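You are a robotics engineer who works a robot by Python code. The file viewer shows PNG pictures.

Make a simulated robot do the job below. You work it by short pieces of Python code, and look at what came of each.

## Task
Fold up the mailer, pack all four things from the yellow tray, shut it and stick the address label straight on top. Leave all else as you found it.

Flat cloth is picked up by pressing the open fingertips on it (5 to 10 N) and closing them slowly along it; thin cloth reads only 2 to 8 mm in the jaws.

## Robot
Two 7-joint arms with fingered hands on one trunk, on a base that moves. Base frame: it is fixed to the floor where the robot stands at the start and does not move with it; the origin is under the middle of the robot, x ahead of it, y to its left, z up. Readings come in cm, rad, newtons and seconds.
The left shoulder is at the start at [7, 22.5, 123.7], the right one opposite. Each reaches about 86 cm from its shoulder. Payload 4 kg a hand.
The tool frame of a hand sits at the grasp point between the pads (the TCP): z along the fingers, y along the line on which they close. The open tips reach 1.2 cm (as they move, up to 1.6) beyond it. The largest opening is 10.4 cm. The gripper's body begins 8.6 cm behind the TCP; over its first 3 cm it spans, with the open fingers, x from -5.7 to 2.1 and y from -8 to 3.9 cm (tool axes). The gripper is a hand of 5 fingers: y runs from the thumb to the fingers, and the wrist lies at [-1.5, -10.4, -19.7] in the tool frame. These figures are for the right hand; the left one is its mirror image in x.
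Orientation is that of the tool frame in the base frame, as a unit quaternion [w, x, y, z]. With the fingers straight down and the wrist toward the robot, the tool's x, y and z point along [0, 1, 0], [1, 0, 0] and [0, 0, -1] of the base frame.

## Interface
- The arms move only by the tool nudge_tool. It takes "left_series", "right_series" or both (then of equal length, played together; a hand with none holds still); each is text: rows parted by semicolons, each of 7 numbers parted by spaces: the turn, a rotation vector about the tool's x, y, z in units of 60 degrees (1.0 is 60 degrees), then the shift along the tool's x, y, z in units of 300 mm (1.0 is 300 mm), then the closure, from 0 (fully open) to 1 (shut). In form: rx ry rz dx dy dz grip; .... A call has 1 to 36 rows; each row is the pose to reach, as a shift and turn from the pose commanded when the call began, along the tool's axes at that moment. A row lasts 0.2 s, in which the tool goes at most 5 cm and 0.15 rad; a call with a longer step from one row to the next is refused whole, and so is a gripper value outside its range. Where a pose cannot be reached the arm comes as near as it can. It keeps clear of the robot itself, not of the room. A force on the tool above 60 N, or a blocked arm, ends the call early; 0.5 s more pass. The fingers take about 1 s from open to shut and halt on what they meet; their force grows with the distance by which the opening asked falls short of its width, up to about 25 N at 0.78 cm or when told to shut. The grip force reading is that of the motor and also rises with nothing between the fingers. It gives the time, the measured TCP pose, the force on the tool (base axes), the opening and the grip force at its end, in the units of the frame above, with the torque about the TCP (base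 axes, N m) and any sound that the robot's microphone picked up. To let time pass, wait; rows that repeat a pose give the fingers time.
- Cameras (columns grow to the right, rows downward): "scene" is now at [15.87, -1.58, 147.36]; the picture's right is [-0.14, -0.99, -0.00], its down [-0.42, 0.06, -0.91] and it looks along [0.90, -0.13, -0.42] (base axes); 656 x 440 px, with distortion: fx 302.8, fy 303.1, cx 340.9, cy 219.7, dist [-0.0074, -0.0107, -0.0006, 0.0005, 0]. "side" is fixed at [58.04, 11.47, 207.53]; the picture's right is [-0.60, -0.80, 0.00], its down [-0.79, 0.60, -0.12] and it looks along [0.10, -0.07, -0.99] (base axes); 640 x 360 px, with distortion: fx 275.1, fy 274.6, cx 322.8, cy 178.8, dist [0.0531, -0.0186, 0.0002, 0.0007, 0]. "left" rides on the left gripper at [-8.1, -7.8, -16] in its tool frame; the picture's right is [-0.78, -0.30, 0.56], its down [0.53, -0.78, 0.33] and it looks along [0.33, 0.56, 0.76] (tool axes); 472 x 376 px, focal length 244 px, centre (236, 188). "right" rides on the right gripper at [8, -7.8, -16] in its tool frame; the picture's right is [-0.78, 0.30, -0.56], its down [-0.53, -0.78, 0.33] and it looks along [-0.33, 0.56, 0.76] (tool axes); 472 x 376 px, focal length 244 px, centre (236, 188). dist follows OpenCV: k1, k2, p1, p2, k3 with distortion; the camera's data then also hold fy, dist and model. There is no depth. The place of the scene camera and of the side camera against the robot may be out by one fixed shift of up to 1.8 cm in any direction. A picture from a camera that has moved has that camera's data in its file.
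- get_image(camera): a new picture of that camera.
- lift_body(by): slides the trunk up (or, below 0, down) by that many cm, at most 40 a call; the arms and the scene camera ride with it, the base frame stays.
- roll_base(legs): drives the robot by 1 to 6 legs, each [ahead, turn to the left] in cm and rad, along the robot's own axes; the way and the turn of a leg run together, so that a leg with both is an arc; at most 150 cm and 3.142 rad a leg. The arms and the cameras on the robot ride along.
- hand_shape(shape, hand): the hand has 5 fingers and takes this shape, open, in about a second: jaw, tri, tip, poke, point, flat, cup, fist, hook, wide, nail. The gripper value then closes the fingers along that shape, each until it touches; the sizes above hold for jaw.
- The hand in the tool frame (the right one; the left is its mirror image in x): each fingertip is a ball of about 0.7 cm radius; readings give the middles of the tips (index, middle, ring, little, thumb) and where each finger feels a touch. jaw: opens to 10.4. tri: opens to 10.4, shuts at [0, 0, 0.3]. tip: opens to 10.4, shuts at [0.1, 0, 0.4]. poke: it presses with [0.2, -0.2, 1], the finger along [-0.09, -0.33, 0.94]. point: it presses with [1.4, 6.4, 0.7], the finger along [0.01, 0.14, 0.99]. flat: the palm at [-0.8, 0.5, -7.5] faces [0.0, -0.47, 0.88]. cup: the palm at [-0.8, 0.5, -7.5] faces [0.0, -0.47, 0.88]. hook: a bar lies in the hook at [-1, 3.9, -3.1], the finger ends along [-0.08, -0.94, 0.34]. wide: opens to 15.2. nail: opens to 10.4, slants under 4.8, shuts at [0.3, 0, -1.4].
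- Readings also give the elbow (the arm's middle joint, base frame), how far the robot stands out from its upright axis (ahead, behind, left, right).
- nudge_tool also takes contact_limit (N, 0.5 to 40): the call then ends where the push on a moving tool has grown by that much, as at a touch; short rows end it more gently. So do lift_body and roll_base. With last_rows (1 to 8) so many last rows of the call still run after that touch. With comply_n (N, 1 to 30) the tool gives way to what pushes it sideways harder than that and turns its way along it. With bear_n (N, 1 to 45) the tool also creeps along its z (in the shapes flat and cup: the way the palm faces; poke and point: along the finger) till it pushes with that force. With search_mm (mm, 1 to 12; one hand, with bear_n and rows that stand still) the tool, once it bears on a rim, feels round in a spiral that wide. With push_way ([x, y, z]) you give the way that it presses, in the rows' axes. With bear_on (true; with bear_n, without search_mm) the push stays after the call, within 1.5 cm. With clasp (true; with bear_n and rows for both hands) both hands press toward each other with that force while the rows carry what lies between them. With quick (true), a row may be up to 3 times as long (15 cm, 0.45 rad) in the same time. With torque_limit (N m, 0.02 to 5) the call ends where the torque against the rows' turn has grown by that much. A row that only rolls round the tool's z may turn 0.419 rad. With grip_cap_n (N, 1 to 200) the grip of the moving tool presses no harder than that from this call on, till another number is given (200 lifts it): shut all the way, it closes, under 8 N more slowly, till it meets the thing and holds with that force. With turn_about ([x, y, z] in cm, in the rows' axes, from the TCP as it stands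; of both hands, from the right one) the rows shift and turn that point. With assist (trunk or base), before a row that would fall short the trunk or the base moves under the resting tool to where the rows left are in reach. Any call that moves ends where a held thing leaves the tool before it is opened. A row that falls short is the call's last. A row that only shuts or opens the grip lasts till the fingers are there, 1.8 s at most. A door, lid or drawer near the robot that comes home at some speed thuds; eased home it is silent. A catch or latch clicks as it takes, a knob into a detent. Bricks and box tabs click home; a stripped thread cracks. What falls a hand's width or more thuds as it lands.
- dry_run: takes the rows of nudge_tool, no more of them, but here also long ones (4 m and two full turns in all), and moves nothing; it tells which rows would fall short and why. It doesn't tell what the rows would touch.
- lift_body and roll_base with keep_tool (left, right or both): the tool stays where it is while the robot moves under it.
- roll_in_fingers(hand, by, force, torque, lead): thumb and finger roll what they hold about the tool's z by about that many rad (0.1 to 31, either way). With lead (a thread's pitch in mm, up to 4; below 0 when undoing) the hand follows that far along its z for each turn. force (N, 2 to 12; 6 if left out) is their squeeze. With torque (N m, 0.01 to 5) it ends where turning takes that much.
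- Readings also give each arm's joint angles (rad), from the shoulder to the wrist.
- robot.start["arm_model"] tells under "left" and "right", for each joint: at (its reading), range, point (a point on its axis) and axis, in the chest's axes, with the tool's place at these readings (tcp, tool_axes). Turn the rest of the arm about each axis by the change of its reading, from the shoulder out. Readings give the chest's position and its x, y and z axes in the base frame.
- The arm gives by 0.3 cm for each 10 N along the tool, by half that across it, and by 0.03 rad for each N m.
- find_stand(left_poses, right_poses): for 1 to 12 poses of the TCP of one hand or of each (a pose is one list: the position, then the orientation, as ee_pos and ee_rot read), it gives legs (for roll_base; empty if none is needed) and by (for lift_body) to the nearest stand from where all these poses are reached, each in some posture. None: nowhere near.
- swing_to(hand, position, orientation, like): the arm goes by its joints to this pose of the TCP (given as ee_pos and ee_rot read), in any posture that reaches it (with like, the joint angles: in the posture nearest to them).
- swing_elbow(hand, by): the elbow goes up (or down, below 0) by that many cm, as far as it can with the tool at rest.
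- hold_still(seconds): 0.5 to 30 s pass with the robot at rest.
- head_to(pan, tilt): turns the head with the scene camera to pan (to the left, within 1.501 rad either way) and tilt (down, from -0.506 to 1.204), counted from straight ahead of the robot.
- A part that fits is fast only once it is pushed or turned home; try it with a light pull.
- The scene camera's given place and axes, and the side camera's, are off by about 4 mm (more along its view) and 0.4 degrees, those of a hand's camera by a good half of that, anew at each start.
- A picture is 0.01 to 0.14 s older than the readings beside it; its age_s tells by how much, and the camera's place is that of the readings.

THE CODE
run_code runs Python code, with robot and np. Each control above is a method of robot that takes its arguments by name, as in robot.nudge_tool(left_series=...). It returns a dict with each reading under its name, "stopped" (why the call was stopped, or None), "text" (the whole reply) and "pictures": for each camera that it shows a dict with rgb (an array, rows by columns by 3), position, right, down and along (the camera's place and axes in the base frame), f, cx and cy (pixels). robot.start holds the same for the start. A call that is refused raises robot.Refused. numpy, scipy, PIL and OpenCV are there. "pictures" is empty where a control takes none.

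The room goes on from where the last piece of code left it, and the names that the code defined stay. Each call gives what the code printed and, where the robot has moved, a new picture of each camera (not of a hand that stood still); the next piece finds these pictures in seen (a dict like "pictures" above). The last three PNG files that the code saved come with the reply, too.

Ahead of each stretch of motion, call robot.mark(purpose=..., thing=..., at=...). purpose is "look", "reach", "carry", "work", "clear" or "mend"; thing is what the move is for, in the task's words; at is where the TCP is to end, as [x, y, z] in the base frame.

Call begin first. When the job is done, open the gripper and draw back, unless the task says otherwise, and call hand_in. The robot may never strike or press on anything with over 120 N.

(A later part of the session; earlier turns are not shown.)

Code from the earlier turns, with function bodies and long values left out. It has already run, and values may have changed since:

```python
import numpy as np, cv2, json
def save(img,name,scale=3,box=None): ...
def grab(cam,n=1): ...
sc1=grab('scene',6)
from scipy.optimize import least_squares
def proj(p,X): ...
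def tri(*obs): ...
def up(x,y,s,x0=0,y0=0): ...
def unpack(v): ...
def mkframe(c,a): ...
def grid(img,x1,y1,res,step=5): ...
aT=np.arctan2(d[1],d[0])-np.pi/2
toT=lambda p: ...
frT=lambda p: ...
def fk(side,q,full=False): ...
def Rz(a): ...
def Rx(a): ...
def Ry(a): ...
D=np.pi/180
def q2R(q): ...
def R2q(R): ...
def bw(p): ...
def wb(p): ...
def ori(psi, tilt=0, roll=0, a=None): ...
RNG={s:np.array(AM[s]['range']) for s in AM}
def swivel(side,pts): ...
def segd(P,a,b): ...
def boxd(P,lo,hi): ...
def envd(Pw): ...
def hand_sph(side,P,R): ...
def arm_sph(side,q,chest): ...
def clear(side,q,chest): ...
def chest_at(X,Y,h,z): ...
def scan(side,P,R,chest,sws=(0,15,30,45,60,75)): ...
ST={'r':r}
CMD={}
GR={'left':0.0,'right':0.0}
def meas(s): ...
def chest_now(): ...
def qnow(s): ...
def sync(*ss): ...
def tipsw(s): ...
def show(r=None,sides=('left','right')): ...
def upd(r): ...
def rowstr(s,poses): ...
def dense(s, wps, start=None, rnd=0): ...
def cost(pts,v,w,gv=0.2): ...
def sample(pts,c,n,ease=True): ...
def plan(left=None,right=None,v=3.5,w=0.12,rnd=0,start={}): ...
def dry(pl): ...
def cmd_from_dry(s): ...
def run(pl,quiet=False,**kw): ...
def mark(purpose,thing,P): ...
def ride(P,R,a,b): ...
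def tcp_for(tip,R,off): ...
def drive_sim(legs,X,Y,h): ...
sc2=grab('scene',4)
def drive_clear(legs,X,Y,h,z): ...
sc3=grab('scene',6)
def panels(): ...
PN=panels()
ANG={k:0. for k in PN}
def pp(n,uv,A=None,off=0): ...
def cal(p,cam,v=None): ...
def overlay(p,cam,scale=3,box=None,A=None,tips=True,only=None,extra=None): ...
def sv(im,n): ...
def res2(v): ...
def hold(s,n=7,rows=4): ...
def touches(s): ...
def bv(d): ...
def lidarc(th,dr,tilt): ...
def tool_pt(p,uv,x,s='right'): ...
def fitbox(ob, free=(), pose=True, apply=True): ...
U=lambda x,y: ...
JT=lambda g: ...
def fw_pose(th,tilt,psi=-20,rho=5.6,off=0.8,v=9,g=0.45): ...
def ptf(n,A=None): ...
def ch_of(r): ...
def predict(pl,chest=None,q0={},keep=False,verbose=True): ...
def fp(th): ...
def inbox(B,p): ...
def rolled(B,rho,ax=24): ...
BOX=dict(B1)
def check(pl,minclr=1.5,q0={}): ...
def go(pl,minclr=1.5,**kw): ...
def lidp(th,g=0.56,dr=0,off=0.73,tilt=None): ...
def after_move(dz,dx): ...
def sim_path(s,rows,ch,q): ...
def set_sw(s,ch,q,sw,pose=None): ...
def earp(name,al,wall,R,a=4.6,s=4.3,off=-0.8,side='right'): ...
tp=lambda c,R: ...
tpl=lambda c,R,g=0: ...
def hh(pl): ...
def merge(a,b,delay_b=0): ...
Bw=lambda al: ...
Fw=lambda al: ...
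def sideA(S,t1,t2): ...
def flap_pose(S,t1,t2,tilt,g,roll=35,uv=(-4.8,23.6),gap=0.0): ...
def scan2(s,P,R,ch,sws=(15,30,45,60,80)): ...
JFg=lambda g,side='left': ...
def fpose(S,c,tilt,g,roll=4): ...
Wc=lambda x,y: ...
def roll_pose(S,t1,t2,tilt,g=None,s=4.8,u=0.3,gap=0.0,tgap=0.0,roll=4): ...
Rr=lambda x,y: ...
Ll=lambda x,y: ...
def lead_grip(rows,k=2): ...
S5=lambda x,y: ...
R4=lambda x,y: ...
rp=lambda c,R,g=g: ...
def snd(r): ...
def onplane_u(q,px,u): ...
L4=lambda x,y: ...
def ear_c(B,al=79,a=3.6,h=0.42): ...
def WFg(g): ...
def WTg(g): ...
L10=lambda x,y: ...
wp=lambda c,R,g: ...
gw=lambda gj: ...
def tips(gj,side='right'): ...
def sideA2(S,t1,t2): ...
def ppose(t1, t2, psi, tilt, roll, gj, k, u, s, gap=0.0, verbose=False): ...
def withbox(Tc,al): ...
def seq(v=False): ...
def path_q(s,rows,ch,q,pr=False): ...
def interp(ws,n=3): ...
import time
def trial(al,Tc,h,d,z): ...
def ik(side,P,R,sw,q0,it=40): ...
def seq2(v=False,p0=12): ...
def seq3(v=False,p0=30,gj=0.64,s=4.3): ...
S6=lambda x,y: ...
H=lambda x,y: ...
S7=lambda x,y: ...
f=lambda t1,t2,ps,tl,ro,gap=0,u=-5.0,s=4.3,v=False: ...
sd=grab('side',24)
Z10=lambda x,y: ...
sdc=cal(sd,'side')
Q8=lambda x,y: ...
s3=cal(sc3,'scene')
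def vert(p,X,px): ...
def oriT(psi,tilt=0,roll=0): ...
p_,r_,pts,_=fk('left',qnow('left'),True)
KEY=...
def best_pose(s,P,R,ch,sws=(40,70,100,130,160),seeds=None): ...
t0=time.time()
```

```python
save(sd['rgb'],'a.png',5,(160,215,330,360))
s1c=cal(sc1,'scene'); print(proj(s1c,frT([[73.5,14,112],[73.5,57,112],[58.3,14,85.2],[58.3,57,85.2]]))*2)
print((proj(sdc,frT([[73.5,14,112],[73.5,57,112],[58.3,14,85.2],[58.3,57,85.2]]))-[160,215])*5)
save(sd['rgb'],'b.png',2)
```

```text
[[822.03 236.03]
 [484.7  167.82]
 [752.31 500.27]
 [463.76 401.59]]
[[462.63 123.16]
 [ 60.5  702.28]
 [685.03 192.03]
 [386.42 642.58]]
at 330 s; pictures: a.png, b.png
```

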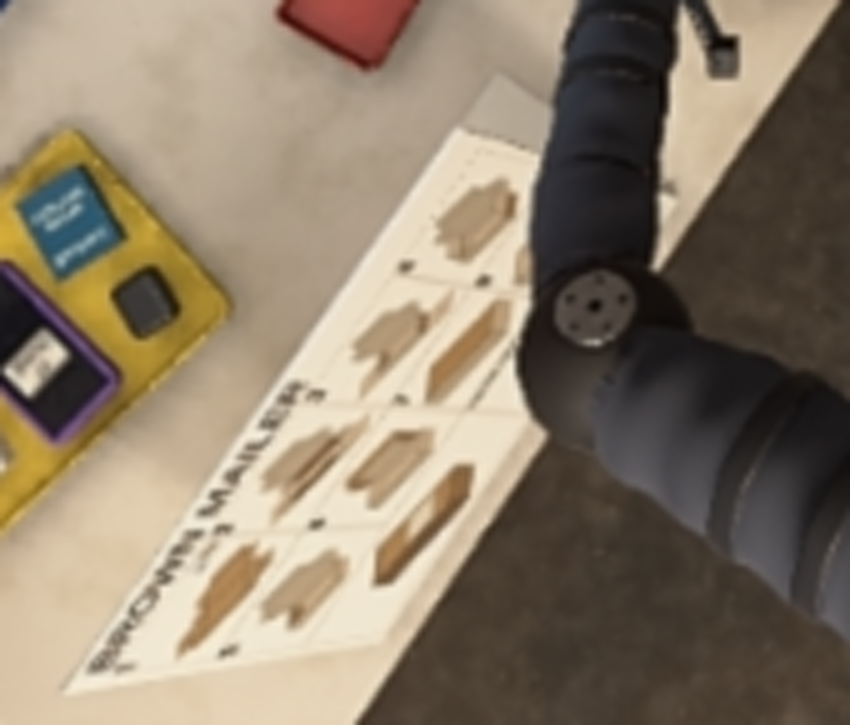

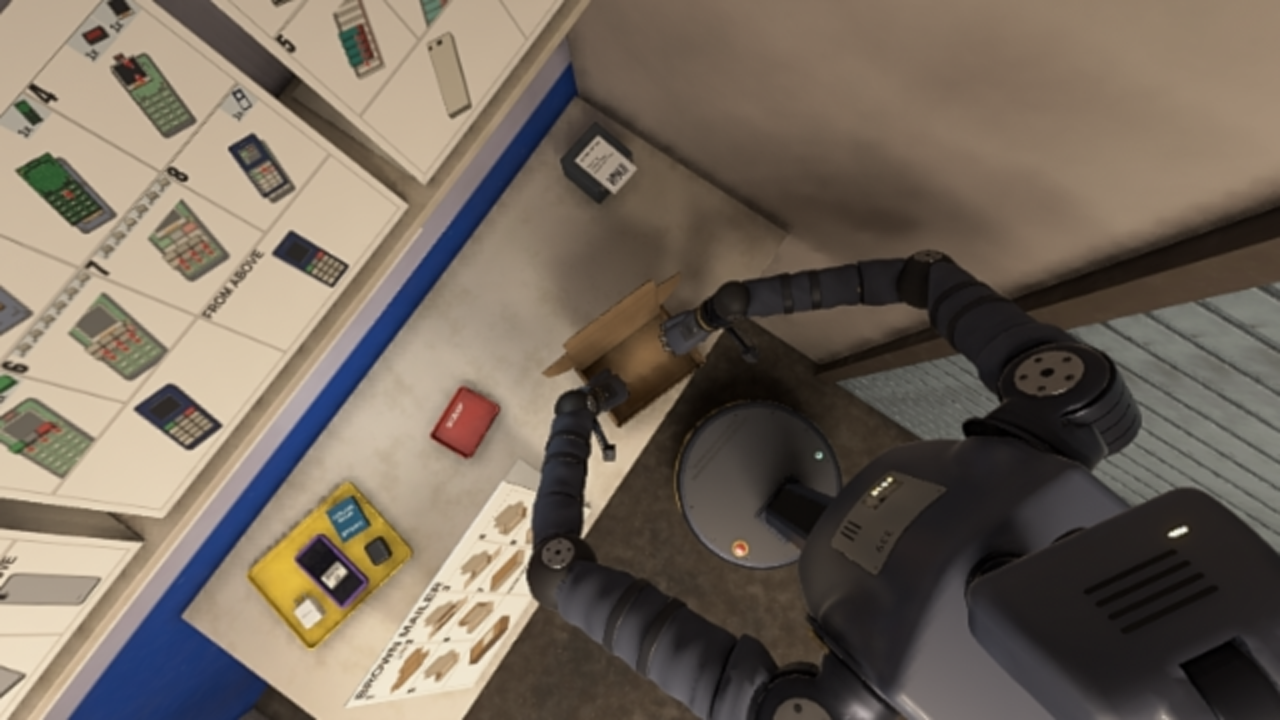

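```python
def boxdist(Pw,B=None,A=None):
    B=B or BOX; A=A or ANG; P=(np.atleast_2d(Pw)-B['c'])@Rz(B['a'])
    d=[boxd(P,[-8,10.6,0],[8,11.6,7]),boxd(P,[-8,-11.6,0],[8,-10.6,7]),boxd(P,[-8,-11.5,0],[-7.3,11.5,7]),boxd(P,[7.3,-11.5,0],[8,11.5,7])]
    out={'walls':np.min(d,0)}; dd=[]
    for n in('lid','tuck','dL','dR'):
        R_,t_=ptf(n,A); L=(P-t_)@R_; o=np.array(PN[n][3]); dd.append(boxd(L,[o[:,0].min(),o[:,1].min(),-0.15],[o[:,0].max(),o[:,1].max(),0.15]))
    out['lid']=np.min(dd,0); return out
def fing_sph(side,P,R,gj):
    T=tips(gj,side); sx=1 if side=='right' else -1; C=list(T); r=[0.75]*5
    for i,x in enumerate([0.9,-1.1,-3.0,-4.6]):
        C+=[np.array([sx*x,0.55*T[i,1]+2.6,-3.2]),np.array([sx*x,0.3*T[i,1]+3.2,-5.8])]; r+=[1.0,1.1]
    C+=[np.array([0,0.7*T[4,1]-1.6,-2.2]),np.array([0,0.45*T[4,1]-2.6,-4.5])]; r+=[1.0,1.2]
    return P+np.array(C)@R.T,np.array(r)
def clear2(side,q,ch,gj=0.5,item=None,B=None,A=None):
    C,rr=arm_sph(side,q,ch); p,r=fk(side,q); P=ch[1]@p+ch[0]; R=ch[1]@r
    C2,r2=fing_sph(side,P,R,gj); C=np.vstack([C,C2]); rr=np.r_[rr,r2]
    if item is not None: C=np.vstack([C,P+np.array(item)@R.T]); rr=np.r_[rr,np.full(len(item),0.3)]
    d=envd(C); d.update(boxdist(C,B,A)); return {k:(float((v-rr).min()),int((v-rr).argmin())) for k,v in d.items()}
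def sim2(side,rows,ch=None,q=None,wide=False,item=None,B=None,A=None,skip=(),pr=False):
    ch=ch or chest_now(); q=qnow(side) if q is None else q; best={}; wm=(9,0,0); we=0; dq=0
    for i,(P,R,g) in enumerate(rows):
        q1,e=ik(side,ch[1].T@(P-ch[0]),ch[1].T@R,None,q); dq=max(dq,np.abs(q1-q).max()); q=q1; we=max(we,e); m=np.minimum(q-RNG[side][:,0],RNG[side][:,1]-q)
        if m.min()<wm[0]: wm=(round(float(m.min()),2),int(m.argmin())+1,i)
        c=clear2(side,q,ch,1-(1-g)/0.684 if wide else g,item,B,A)
        for k,(v,j) in c.items():
            if k not in best or v<best[k][0]: best[k]=(round(v,1),i,j)
        if pr: print(i,np.round(toT(P),1),np.round(q,2),round(swivel(side,fk(side,q,True)[2])/D),{k:round(v[0],1) for k,v in c.items() if v[0]<8})
    print(' sim',side,len(rows),'rows',{k:v for k,v in best.items() if v[0]<12 and k not in skip},'jm',wm,'e %.3f'%we,'dq %.2f'%dq,'sw %.0f'%(swivel(side,fk(side,q,True)[2])/D),np.round(q,2))
    return q
CMD['left']=cmd_from_dry('left'); CMD['right']=cmd_from_dry('right'); GR['left']=GR['right']=1.0
BOX['c']=BOX['c']+bv([0.1,0.4,0]); CUR=dict(BOX)
Lb=wb(meas('left')[0])
# left: let go, rise, go to the high travel pose
TRAV_L=(frT([58,14,121]),oriT(20,5))
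wl=[(bw(Lb+[0,0,0.4]),None,0.8),(bw([Lb[0]-0.3,11.1,4]),ori(-95,-8,4),0.68),(bw([Lb[0]-0.8,11.1,9.5]),ori(-92,-3,3),0.62),(frT([65,-3,106]),oriT(-80,0),0.5),(frT([60,6,117]),oriT(-30,3),0.45),TRAV_L+(0.45,)]
pL=plan(left=wl,v=4.0,w=0.13,rnd=2); qL=sim2('left',pL['left'],pr=True); dry(pL)
```

```text
0 [69.7 -6.3 86.5] [ 1.15  0.34 -2.12  1.07  1.95 -0.58 -1.37] 115 {'walls': -1.3, 'lid': 3.6}
1 [69.6 -6.2 87.4] [ 1.15  0.38 -2.09  1.1   1.98 -0.6  -1.41] 113 {'board': 7.7, 'walls': -1.4, 'lid': 3.8}
2 [69.5 -5.8 89.2] [ 1.12  0.46 -1.96  1.11  2.1  -0.69 -1.6 ] 108 {'board': 5.5, 'walls': -1.5, 'lid': 3.9}
3 [69.1 -5.7 93.1] [ 1.17  0.55 -1.94  1.23  2.14 -0.71 -1.56] 107 {'board': 5.3, 'walls': 0.6, 'lid': 4.4}
4 [68.4 -5.2 96.3] [ 1.24  0.64 -1.96  1.38  2.13 -0.65 -1.42] 108 {'board': 6.0, 'walls': 3.6, 'lid': 5.0}
5 [67.5 -4.6 98.9] [ 1.33  0.72 -2.02  1.53  2.08 -0.55 -1.22] 110 {'board': 7.0, 'walls': 6.0, 'lid': 5.8}
6 [ 66.5  -4.  101.6] [ 1.43  0.78 -2.11  1.67  2.01 -0.46 -1.  ] 113 {'lid': 6.6}
7 [ 65.6  -3.4 104.3] [ 1.56  0.83 -2.22  1.8   1.91 -0.36 -0.75] 116 {'lid': 7.6}
8 [ 64.7  -2.5 106.5] [ 1.73  0.84 -2.4   1.92  1.74 -0.24 -0.42] 122 {}
9 [ 64.   -1.2 108.2] [ 1.87  0.84 -2.55  2.02  1.21 -0.16  0.23] 127 {}
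10 [ 63.3   0.1 109.8] [ 1.77  1.04 -2.35  2.12  1.05 -0.36  0.37] 115 {}
11 [ 62.5   1.4 111.4] [ 1.73  1.15 -2.26  2.21  0.91 -0.48  0.55] 110 {}
12 [ 61.8   2.7 113. ] [ 1.72  1.25 -2.21  2.3   0.81 -0.59  0.7 ] 107 {}
13 [ 61.1   4.1 114.6] [ 1.73  1.33 -2.17  2.38  0.75 -0.69  0.82] 104 {}
14 [ 60.4   5.4 116.2] [ 1.74  1.4  -2.14  2.45  0.71 -0.79  0.94] 101 {}
15 [ 59.8   6.6 117.3] [ 1.56  1.45 -1.93  2.5   0.68 -0.91  1.02] 98 {}
16 [ 59.6   7.8 117.9] [ 0.97  1.47 -1.29  2.5   0.69 -1.01  1.06] 94 {}
17 [ 59.3   9.  118.5] [ 0.85  1.47 -1.14  2.5   0.69 -1.1   1.15] 93 {}
18 [ 59.   10.1 119.1] [ 0.87  1.46 -1.14  2.5   0.69 -1.19  1.25] 92 {}
19 [ 58.7  11.3 119.7] [ 0.9   1.45 -1.14  2.5   0.7  -1.3   1.34] 91 {}
20 [ 58.4  12.5 120.2] [ 0.93  1.43 -1.14  2.5   0.71 -1.41  1.44] 90 {}
21 [ 58.1  13.5 120.7] [ 0.96  1.41 -1.14  2.5   0.72 -1.52  1.53] 89 {}
22 [ 58.  14. 121.] [ 0.98  1.4  -1.14  2.5   0.73 -1.58  1.57] 88 {}
 sim left 23 rows {'board': (5.3, 3, 11), 'walls': (-1.5, 2, 20), 'lid': (3.6, 0, 18)} jm (0.01, 4, 22) e 0.127 dq 0.66 sw 88 [ 0.98  1.4  -1.14  2.5   0.73 -1.58  1.57]
 dry: left hand would fall short: row 17, 18, 19, 20, 21, 22, 23 (row 17: joint 4 at its end (1 is at the shoulder); short by 1.5 cm and 0.14 rad; the last pose is in reach with the trunk moved by -20.0 cm; with assist the robot looks for a place from which the rows are in reach)
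at 330 s; pictures: scene, side
```

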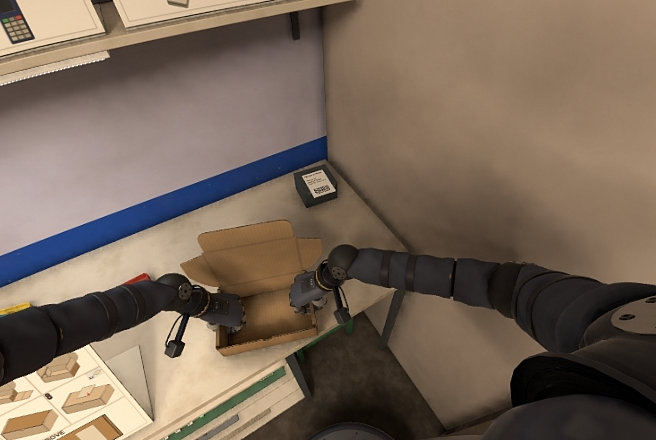

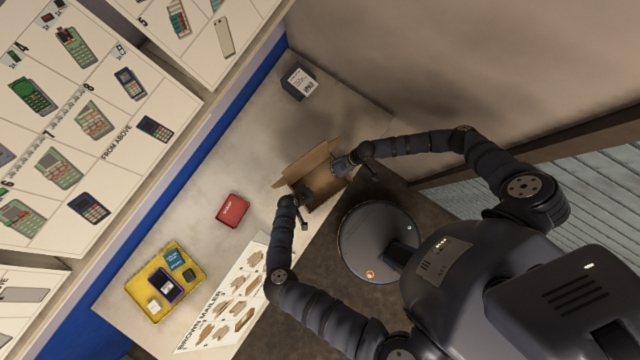

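```python
ch=chest_now(); hd=np.arctan2(ch[1][1,0],ch[1][0,0]); rb=lambda x,y,z:np.array([ch[0][0],ch[0][1],0])+Rz(hd)@[x,y,z]
TRAV_L=(rb(49,25,119.5),ori(28,3,0,a=hd)); TRAV_R=(rb(50,-24,121),ori(12,28,0,a=hd))
wl=[(bw(Lb+[0,0,0.4]),None,0.8),(bw([Lb[0]-0.3,11.1,4]),ori(-95,-9,4),0.68),(bw([Lb[0]-0.8,11.1,9.5]),ori(-92,-5,3),0.62),(frT([66,-3,106]),oriT(-80,0),0.5),(frT([67,1,117]),oriT(-25,3),0.45),TRAV_L+(0.45,)]
pL=plan(left=wl,v=4.0,w=0.13,rnd=2); qL=sim2('left',pL['left']); dry(pL)
Pm,Rm=meas('right'); PRb=wb(Pm)+[0,0.1,0]; RRb=Rz(BOX['a']).T@Rm; print(PRb)
withbox((72,-16),-38); NEW=dict(BOX)
PR2=bw(PRb); RR2=Rz(BOX['a'])@RRb
wr2=[(PR2,RR2,0.85),(PR2+[0,0,2],RR2,0.75),(bw(PRb+[-0.8,0,6]),ori(80,-3,-2),0.72),(bw(PRb+[-5,-3,17]),ori(65,8,0),0.6),TRAV_R+(0.5,)]
BOX.update(CUR)
pR=plan(right=[(bw(PRb),Rm,1.0),(PR2,RR2,1.0)],v=0.9,w=0.04); qR=sim2('right',pR['right'],wide=True,skip=('walls','lid')); dry(pR)
pR2=plan(right=wr2,start={'right':pR['right'][-1]},v=4,w=0.13,rnd=2); qR=sim2('right',pR2['right'],q=qR,wide=True,B=NEW); dry({'right':pR['right'][::2]+pR2['right']})
from scipy.optimize import fsolve
x,y,h=ST['r']['robot x, y, heading']; X0,Y0=toT([x,y,0])[:2]; H0=(h-aT)/D; print(X0,Y0,H0)
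GOAL=(29,19,-42)
def legs_(v): return [[6,v[0]],[v[1],0],[5,(GOAL[2]-H0)*D-v[0]]]
v=fsolve(lambda v:np.array(drive_sim(legs_(v),X0,Y0,H0)[-1][:2])-GOAL[:2],[1.5,25]); LEGS=legs_(v); print(LEGS)
best={}
for X,Y,h in drive_sim(LEGS,X0,Y0,H0):
    c=chest_at(X-0.5,Y,h,143.9)
    for s,q in(('left',qL),('right',qR)):
        for k,vv in clear2(s,q,c,B=NEW).items(): best[(s,k)]=min(best.get((s,k),99),round(vv[0],1))
print({k:v for k,v in best.items() if v<12}, max(p[0] for p in drive_sim(LEGS,X0,Y0,H0)))
```

```text
sim left 23 rows {'board': (5.7, 2, 10), 'walls': (-1.5, 1, 20), 'lid': (3.6, 0, 18)} jm (0.01, 3, 9) e 0.001 dq 0.56 sw 100 [ 1.69  0.98 -1.91  2.23  0.79 -1.5   1.85]
 dry: every row is in reach
[ -1.24 -11.05   3.78]
 sim right 12 rows {'wall': (4.3, 1, 5)} jm (0.8, 2, 11) e 0.000 dq 0.05 sw 48 [ 0.42  0.4  -0.99  1.45  0.58 -0.86 -0.13]
 dry: every row is in reach
 sim right 13 rows {'wall': (-5.4, 12, 5), 'walls': (-1.5, 0, 20), 'lid': (3.2, 0, 32)} jm (0.15, 4, 10) e 0.001 dq 0.18 sw 59 [ 0.04  0.93 -0.21  2.36  0.37 -0.95  0.66]
 dry: every row is in reach
18.370266462254985 -11.901895231674231 -7.6154085377244
[[6, np.float64(1.6037680981085853)], [np.float64(26.22802705818987), 0], [5, np.float64(-2.203892431078426)]]
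{('left', 'shelf'): 6.2, ('left', 'board'): 6.4, ('right', 'wall'): -3.5, ('right', 'board'): 6.1, ('right', 'lid'): 7.4} 29.00000000000024
at 330 s; pictures: scene, side
```

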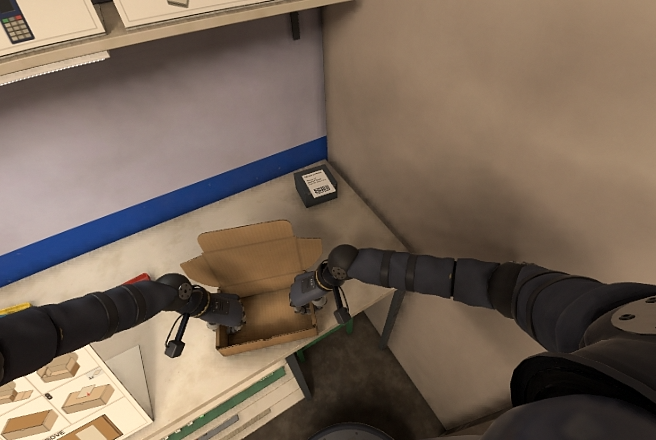

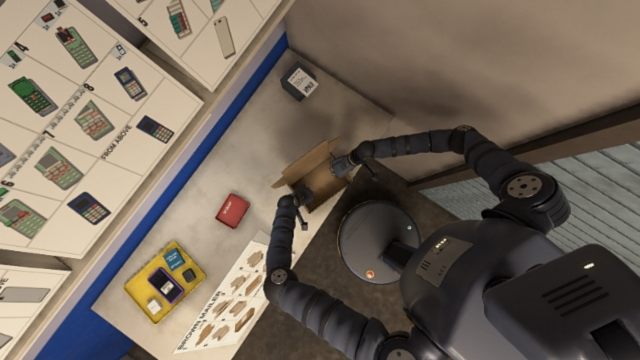

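```python
def simq(side,qa,qb,ch=None,n=16,gj=0.5,item=None,B=None,A=None,pr=False):
    ch=ch or chest_now(); best={}
    for i,t in enumerate(np.linspace(0,1,n)):
        q=qa+(qb-qa)*t; c=clear2(side,q,ch,gj,item,B,A)
        for k,(v,j) in c.items():
            if k not in best or v<best[k][0]: best[k]=(round(v,1),i,j)
        if pr: print(i,np.round(toT(ch[1]@fk(side,q)[0]+ch[0]),1))
    print(' simq',side,{k:v for k,v in best.items() if v[0]<12})
BOX.update(NEW); wr2=[(PR2,RR2,0.85),(PR2+[0,0,2],RR2,0.75),(bw(PRb+[-0.8,0,6.5]),ori(76,-3,-2),0.72)]; BOX.update(CUR)
qR0=sim2('right',pR['right'],wide=True,skip=('walls','lid'))
pR2=plan(right=wr2,start={'right':pR['right'][-1]},v=3,w=0.1,rnd=1); qR1=sim2('right',pR2['right'],q=qR0,wide=True,B=NEW)
for TRAV_R in [(rb(50,-22,121),ori(12,28,0,a=hd)),(rb(52,-20,121),ori(15,40,0,a=hd))]:
  for sw in (10,22):
    qT,e=ik('right',ch[1].T@(TRAV_R[0]-ch[0]),ch[1].T@TRAV_R[1],sw*D,qR1); print(sw,np.round(qT,2),e); simq('right',qR1,qT,B=NEW)
    best={}
    for X,Y,h in drive_sim(LEGS,X0,Y0,H0):
        c=chest_at(X-0.5,Y,h,143.9)
        for k,vv in clear2('right',qT,c,B=NEW).items(): best[k]=min(best.get(k,99),round(vv[0],1))
    print('   drive',{k:v for k,v in best.items() if v<12})
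```

```text
sim right 12 rows {'wall': (4.3, 1, 5)} jm (0.8, 2, 11) e 0.000 dq 0.05 sw 48 [ 0.42  0.4  -0.99  1.45  0.58 -0.86 -0.13]
 sim right 3 rows {'wall': (6.5, 2, 5), 'walls': (-1.5, 0, 20), 'lid': (3.2, 0, 32)} jm (0.81, 2, 0) e 0.000 dq 0.11 sw 45 [ 0.39  0.45 -0.91  1.7   0.5  -1.01  0.08]
10 [ 0.03  0.17  0.11  2.37  0.38 -1.28 -0.1 ] 9.52087437191551e-06
 simq right {'wall': (6.5, 0, 5), 'walls': (2.8, 0, 20), 'lid': (0.6, 7, 24)}
   drive {'board': 6.3, 'lid': 8.3}
22 [ 0.02  0.35  0.03  2.37  0.39 -1.21  0.09] 9.795151661033211e-07
 simq right {'wall': (5.9, 15, 5), 'walls': (2.8, 0, 20), 'lid': (0.0, 7, 32)}
   drive {'wall': 11.1, 'board': 6.3, 'lid': 8.3}
10 [-0.06  0.15  0.09  2.3   0.46 -0.93 -0.21] 1.169139231560872e-05
 simq right {'wall': (6.5, 0, 5), 'walls': (2.8, 0, 20), 'lid': (1.5, 8, 24)}
   drive {'board': 5.8, 'lid': 6.3}
22 [-0.07  0.33 -0.01  2.3   0.39 -0.85  0.02] 1.0636856027682976e-06
 simq right {'wall': (6.2, 13, 5), 'walls': (2.8, 0, 20), 'lid': (0.1, 7, 32)}
   drive {'wall': 10.2, 'board': 5.8, 'lid': 6.3}
at 330 s; pictures: none, as the robot has not moved
```

```python
res={}
for psi,tl,x,y in [(0,45,52,-16),(-10,50,54,-16),(0,60,56,-18),(-15,35,52,-14),(10,55,56,-12)]:
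    TR=(rb(x,y,121),ori(psi,tl,0,a=hd))
    BOX.update(NEW); w=[(PR2,RR2,0.85),(PR2+[0,0,2],RR2,0.75),(bw(PRb+[-0.8,0,6.5]),ori(76,-3,-2),0.72),(frT([57,-27,98]),oriT(10,15),0.6),(frT([59,-28,110]),ori(psi,tl-8,0,a=hd),0.55),TR+(0.5,)]; BOX.update(CUR)
    p2=plan(right=w,start={'right':pR['right'][-1]},v=4,w=0.13,rnd=2); print(psi,tl,x,y,toT(TR[0])); qT=sim2('right',p2['right'],q=qR0,wide=True,B=NEW,skip=('walls',)); res[(psi,tl)]=p2
    dry({'right':pR['right'][::2]+p2['right']})
    best={}
    for X,Y,h in drive_sim(LEGS,X0,Y0,H0):
        c=chest_at(X-0.5,Y,h,143.9)
        for k,vv in clear2('right',qT,c,B=NEW).items(): best[k]=min(best.get(k,99),round(vv[0],1))
    print('   drive',{k:v for k,v in best.items() if v<12})
```

```text
0 45 52 -16 [ 67.54 -34.99 121.  ]
 sim right 16 rows {'wall': (2.5, 6, 5), 'lid': (3.2, 0, 32)} jm (0.19, 4, 13) e 0.001 dq 0.17 sw 22 [-0.02  0.35 -0.4   2.32 -0.46 -0.92  0.68]
 dry: every row is in reach
   drive {'wall': 11.1, 'board': 5.4, 'lid': 7.8}
-10 50 54 -16 [ 69.52 -35.26 121.  ]
 sim right 18 rows {'wall': (2.4, 6, 5), 'lid': (3.2, 0, 32)} jm (0.3, 4, 15) e 0.001 dq 0.21 sw 6 [-0.05  0.11 -0.39  2.2  -0.79 -0.84  0.73]
 dry: every row is in reach
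   drive {'board': 5.8, 'lid': 6.6}
0 60 56 -18 [ 71.24 -37.51 121.  ]
 sim right 19 rows {'wall': (2.4, 6, 5), 'lid': (3.2, 0, 32)} jm (0.34, 2, 13) e 0.001 dq 0.36 sw 16 [-0.09  0.25 -0.27  2.11 -0.78 -0.45  0.91]
 dry: every row is in reach
   drive {'board': 4.9, 'lid': 4.6}
-15 35 52 -14 [ 67.81 -33.01 121.  ]
 sim right 17 rows {'wall': (2.4, 6, 5), 'lid': (3.2, 0, 32)} jm (0.24, 4, 14) e 0.001 dq 0.16 sw 3 [ 0.08  0.02 -0.47  2.26 -0.7  -1.29  0.56]
 dry: every row is in reach
   drive {'board': 5.7, 'lid': 9.5}
10 55 56 -12 [ 72.04 -31.56 121.  ]
 sim right 17 rows {'wall': (2.6, 6, 5), 'lid': (3.2, 0, 32)} jm (0.31, 4, 12) e 0.001 dq 0.17 sw 25 [ 0.04  0.37 -0.45  2.13 -0.54 -0.57  0.82]
 dry: every row is in reach
   drive {'wall': 11.5, 'board': 5.6, 'lid': 6.9}
at 330 s; pictures: scene, side
```

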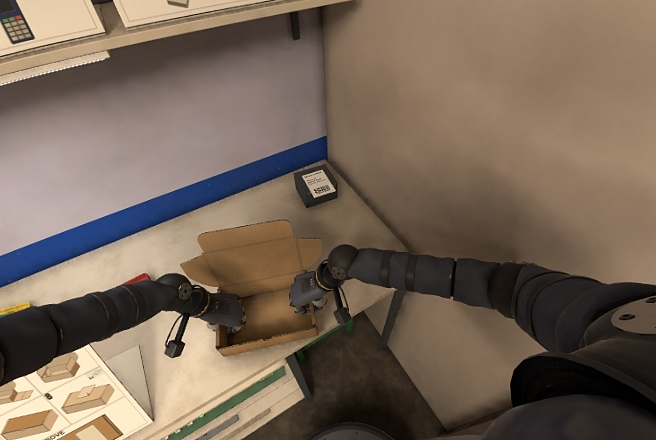

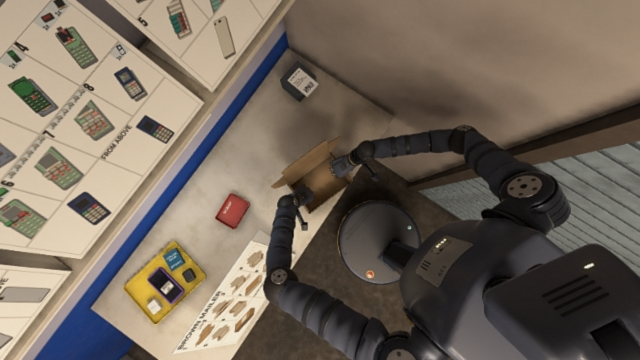

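```python
TRAV_R=(rb(53,-18,122),ori(-8,45,0,a=hd))
BOX.update(NEW); w=[(PR2,RR2,0.85),(PR2+[0,0,2],RR2,0.75),(bw(PRb+[-0.8,0,6.5]),ori(72,-3,-2),0.72),(frT([60.5,-25,97]),oriT(0,8),0.6),(frT([59,-28,110]),ori(-8,36,0,a=hd),0.55),TRAV_R+(0.5,)]; BOX.update(CUR)
p2=plan(right=w,start={'right':pR['right'][-1]},v=4,w=0.13,rnd=2); qT=sim2('right',p2['right'],q=qR0,wide=True,B=NEW,skip=('walls',))
pl=merge(pL,pR,5); hh(pl)
mark('carry','mailer (fully onto the table)',PR2)
r=go(pl,grip_cap_n=200); snd(r); BOX.update(NEW); print(touches('right'))
sc=grab('scene',3); rt=grab('right',3); sv(overlay(sc,'scene',5,(210,190,430,380)),'a.png'); sv(overlay(rt,'right',2.5),'b.png')
```

```text
sim right 18 rows {'wall': (5.9, 17, 5), 'lid': (3.2, 0, 32)} jm (0.21, 4, 16) e 0.001 dq 0.17 sw 27 [ 0.08  0.4  -0.49  2.3  -0.58 -1.1   0.84]
 hand-hand (12.1, 0, (np.int64(9), np.int64(9)))
 pred left 23 rows clr (5.7, 'board', 2) jm (0.01, 3, 9) ikerr 0.001 sw 100
 pred right 23 rows clr (4.3, 'wall', 6) jm (0.8, 2, 22) ikerr 0.001 sw 48
 dry: every row is in reach
t 334.7 stopped: None chest z 144.1
   right_touch : [[0.44, 0.47, 0.3], [-1.17, 0.57, 0.16], [-2.77, 0.69, 0.09], None, [0.04, -0.53, 0.04]]
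   left joints allow a turn about the tool's z of : [4.363, -1.396]
   right joints allow a turn about the tool's z of : [1.396, -1.745]
  left box [-4.1  22.23 34.69] err [ 0.3  -0.25  0.19] rot 0.007 F [-0.6  0.2  0. ] w 5.65 gf 0.1 sw 96 clr 11.0 board q [ 1.58  0.99 -1.77  2.24  0.77 -1.57  1.8 ]
  right box [ 0.21 -7.72  3.8 ] err [0.23 0.04 0.02] rot 0.007 F [-0.89 -1.71  4.9 ] w 1.15 gf 25.0 sw 47 clr 7.9 wall q [ 0.42  0.39 -0.99  1.46  0.57 -0.87 -0.12]
   sound: []
[([0.44, 0.47, 0.3], [-1.39, -10.45, 3.43]), ([-1.17, 0.57, 0.16], [0.21, -10.54, 3.65]), ([-2.77, 0.69, 0.09], [1.81, -10.61, 3.81]), None, ([0.04, -0.53, 0.04], [-1.13, -11.46, 3.81])]
at 335 s; pictures: scene, right, left, side, a.png, b.png
```

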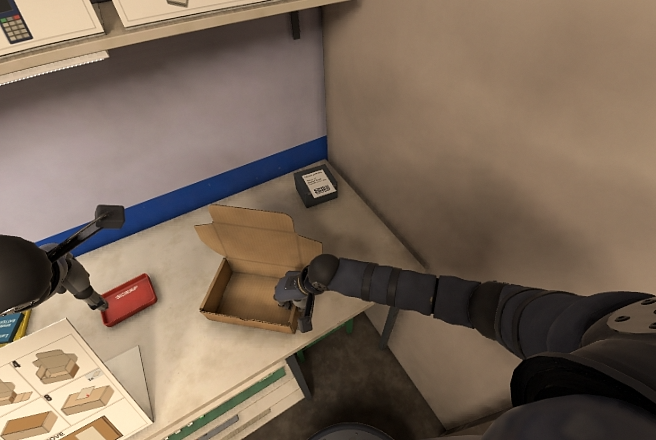

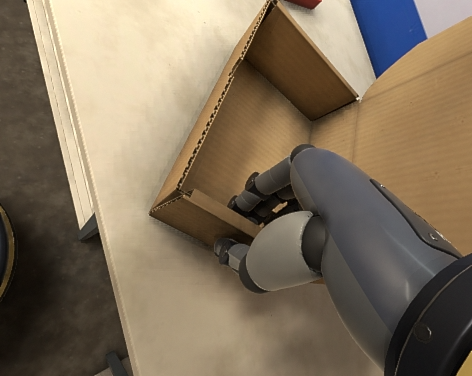

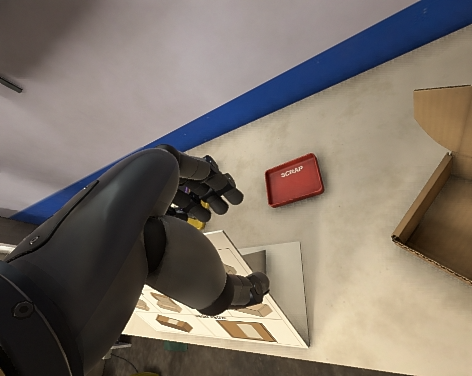

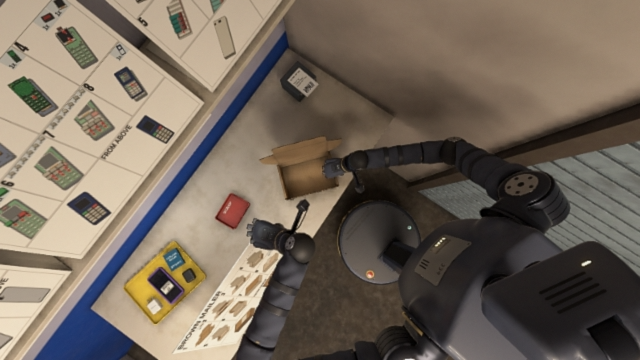

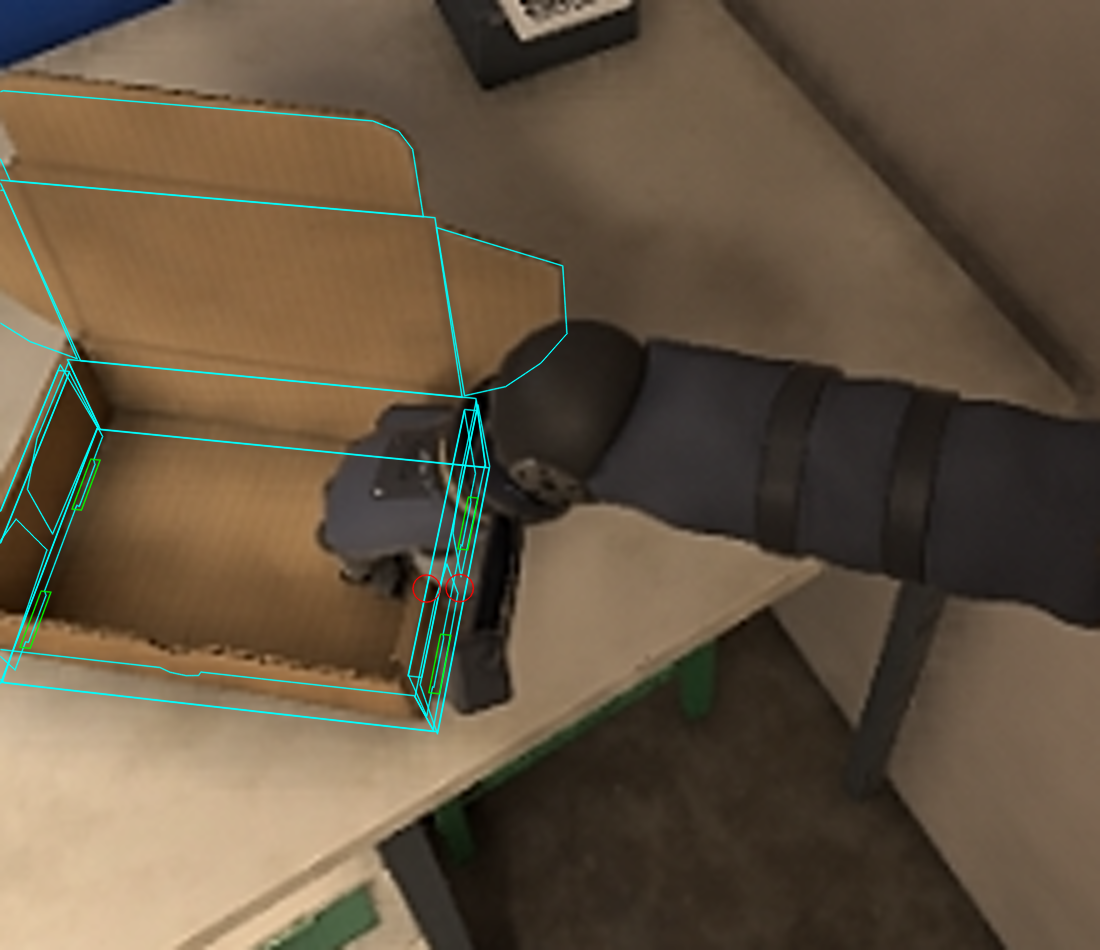

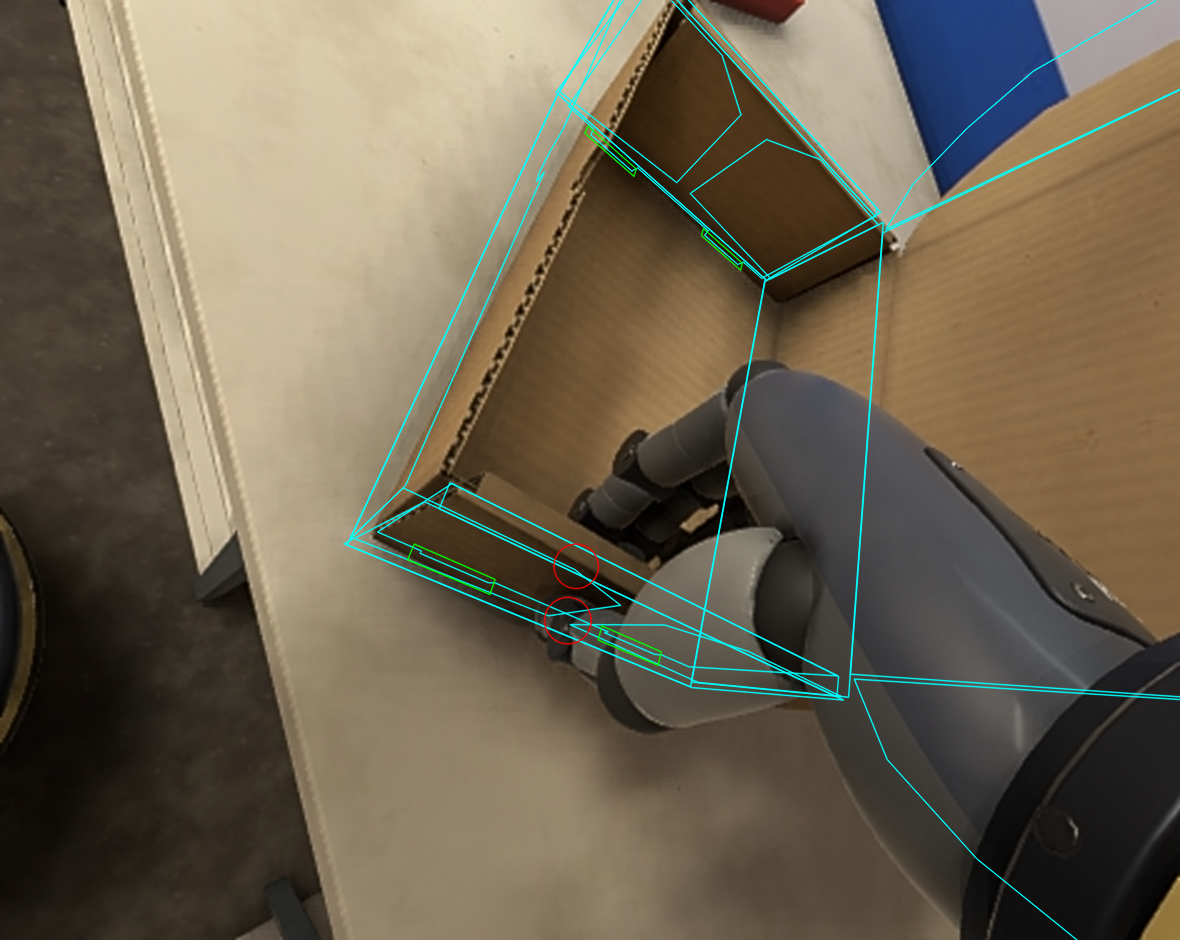

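```python
BOX['c']=BOX['c']+bv([0.8,0.1,0]); BOX['a']-=1*D
p2=plan(right=w,v=4,w=0.13,rnd=2); qT=sim2('right',p2['right'],wide=True,skip=('walls',))
mark('clear','mailer',TRAV_R[0])
r=go(p2); snd(r)
x,y,h=r['robot x, y, heading']; X0,Y0=toT([x,y,0])[:2]; H0=(h-aT)/D
v=fsolve(lambda v:np.array(drive_sim(legs_(v),X0,Y0,H0)[-1][:2])-GOAL[:2],[1.5,25]); LEGS=[[float(a),float(b)] for a,b in legs_(v)]; print(LEGS)
best={}
for X,Y,h in drive_sim(LEGS,X0,Y0,H0):
    c=chest_at(X-0.5,Y,h,r['chest position'][2])
    for s in('left','right'):
        for k,vv in clear2(s,qnow(s),c).items(): best[(s,k)]=min(best.get((s,k),99),round(vv[0],1))
print({k:v for k,v in best.items() if v<12})
sc=grab('scene',3); sv(overlay(sc,'scene',4,(170,180,390,370)),'a.png')
```

```text
sim right 18 rows {'wall': (5.9, 17, 5), 'lid': (3.9, 0, 32)} jm (0.2, 4, 16) e 0.000 dq 0.17 sw 26 [ 0.07  0.4  -0.49  2.31 -0.59 -1.11  0.83]
 pred right 18 rows clr (5.9, 'wall', 17) jm (0.2, 4, 16) ikerr 0.000 sw 26
 dry: every row is in reach
t 340.3 stopped: None chest z 144.04
   right joints allow a turn about the tool's z of : [0.873, -5.585]
  left box [-15.69  15.69  34.73] err [ 0.49 -0.11  0.23] rot 0.007 F [ 0.12  0.26 -0.6 ] w 5.65 gf 0.2 sw 96 clr 10.9 board q [ 1.58  0.99 -1.77  2.24  0.77 -1.57  1.8 ]
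  right box [  9.64 -18.55  36.94] err [ 0.06  0.32 -0.06] rot 0.020 F [-0.37  0.72  0.7 ] w 7.49 gf 0.1 sw 26 clr 6.4 wall q [ 0.1   0.39 -0.51  2.3  -0.59 -1.14  0.83]
   sound: []
[[6.0, 1.6037680981085853], [26.22802705818987, 0.0], [5.0, -2.203892431078426]]
{('left', 'shelf'): 6.2, ('left', 'board'): 6.9, ('right', 'wall'): 11.0, ('right', 'board'): 5.9, ('right', 'lid'): 8.2}
at 340 s; pictures: scene, right, side, a.png
```

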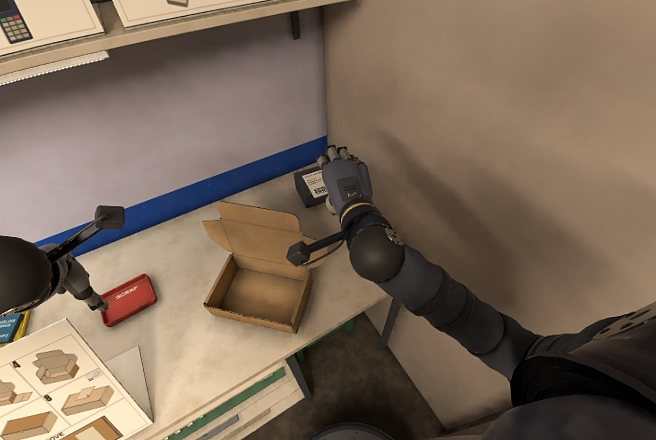

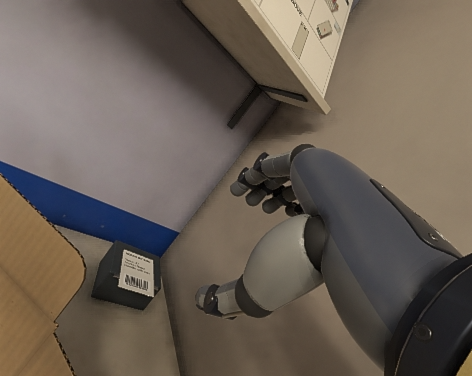

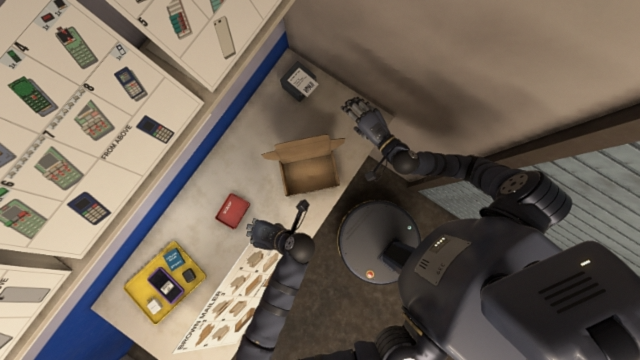

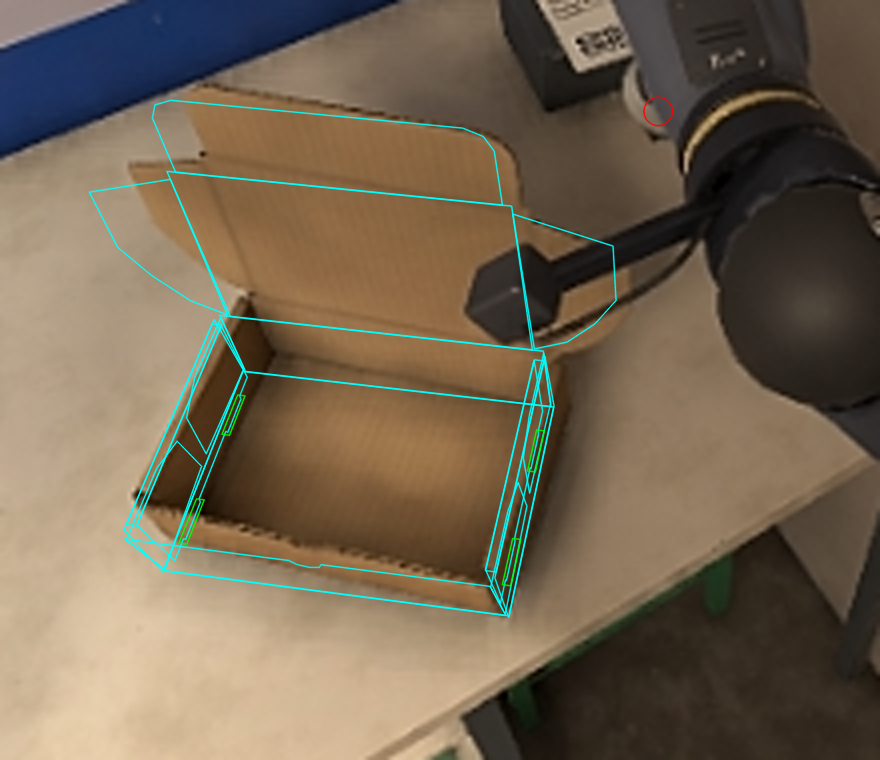

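```python
ch=chest_now(); c2=chest_at(GOAL[0]-0.5,GOAL[1],GOAL[2],ch[0][2]); mark('reach','things in the yellow tray',c2[0]+c2[1]@ch[1].T@(CMD['left'][0]-ch[0]))
r=upd(robot.roll_base(legs=LEGS)); snd(r)
CMD['left']=cmd_from_dry('left'); CMD['right']=cmd_from_dry('right'); show()
x,y,h=r['robot x, y, heading']; print(toT([x,y,0]),(h-aT)/D, toT(CMD['left'][0]),toT(CMD['right'][0]))
r=upd(robot.head_to(pan=0.12,tilt=0.95))
sc=grab('scene',4); lf=grab('left',4); sv(overlay(sc,'scene',2),'a.png'); save(lf['rgb'],'b.png',2.5)
```

```text
sound: []
t 351.7 stopped: None chest z 144.13
  left box [-6.33 22.51 34.68] err [ 0.08 -0.08  0.07] rot 0.000 F [-0.43 -0.27 -0.3 ] w 5.65 gf 0.1 sw 96 clr 6.2 shelf q [ 1.58  0.99 -1.77  2.24  0.77 -1.57  1.79]
  right box [ -3.87 -20.02  37.1 ] err [-0.02  0.06  0.02] rot 0.000 F [-0.1  -0.89  0.2 ] w 7.49 gf 0.1 sw 26 clr 31.4 wall q [ 0.1   0.39 -0.51  2.31 -0.59 -1.14  0.83]
[28.59 18.64  0.  ] -40.732369096285986 [ 81.93   5.18 119.61] [ 57.07 -29.59 122.08]
at 353 s; pictures: scene, right, left, side, a.png, b.png
```

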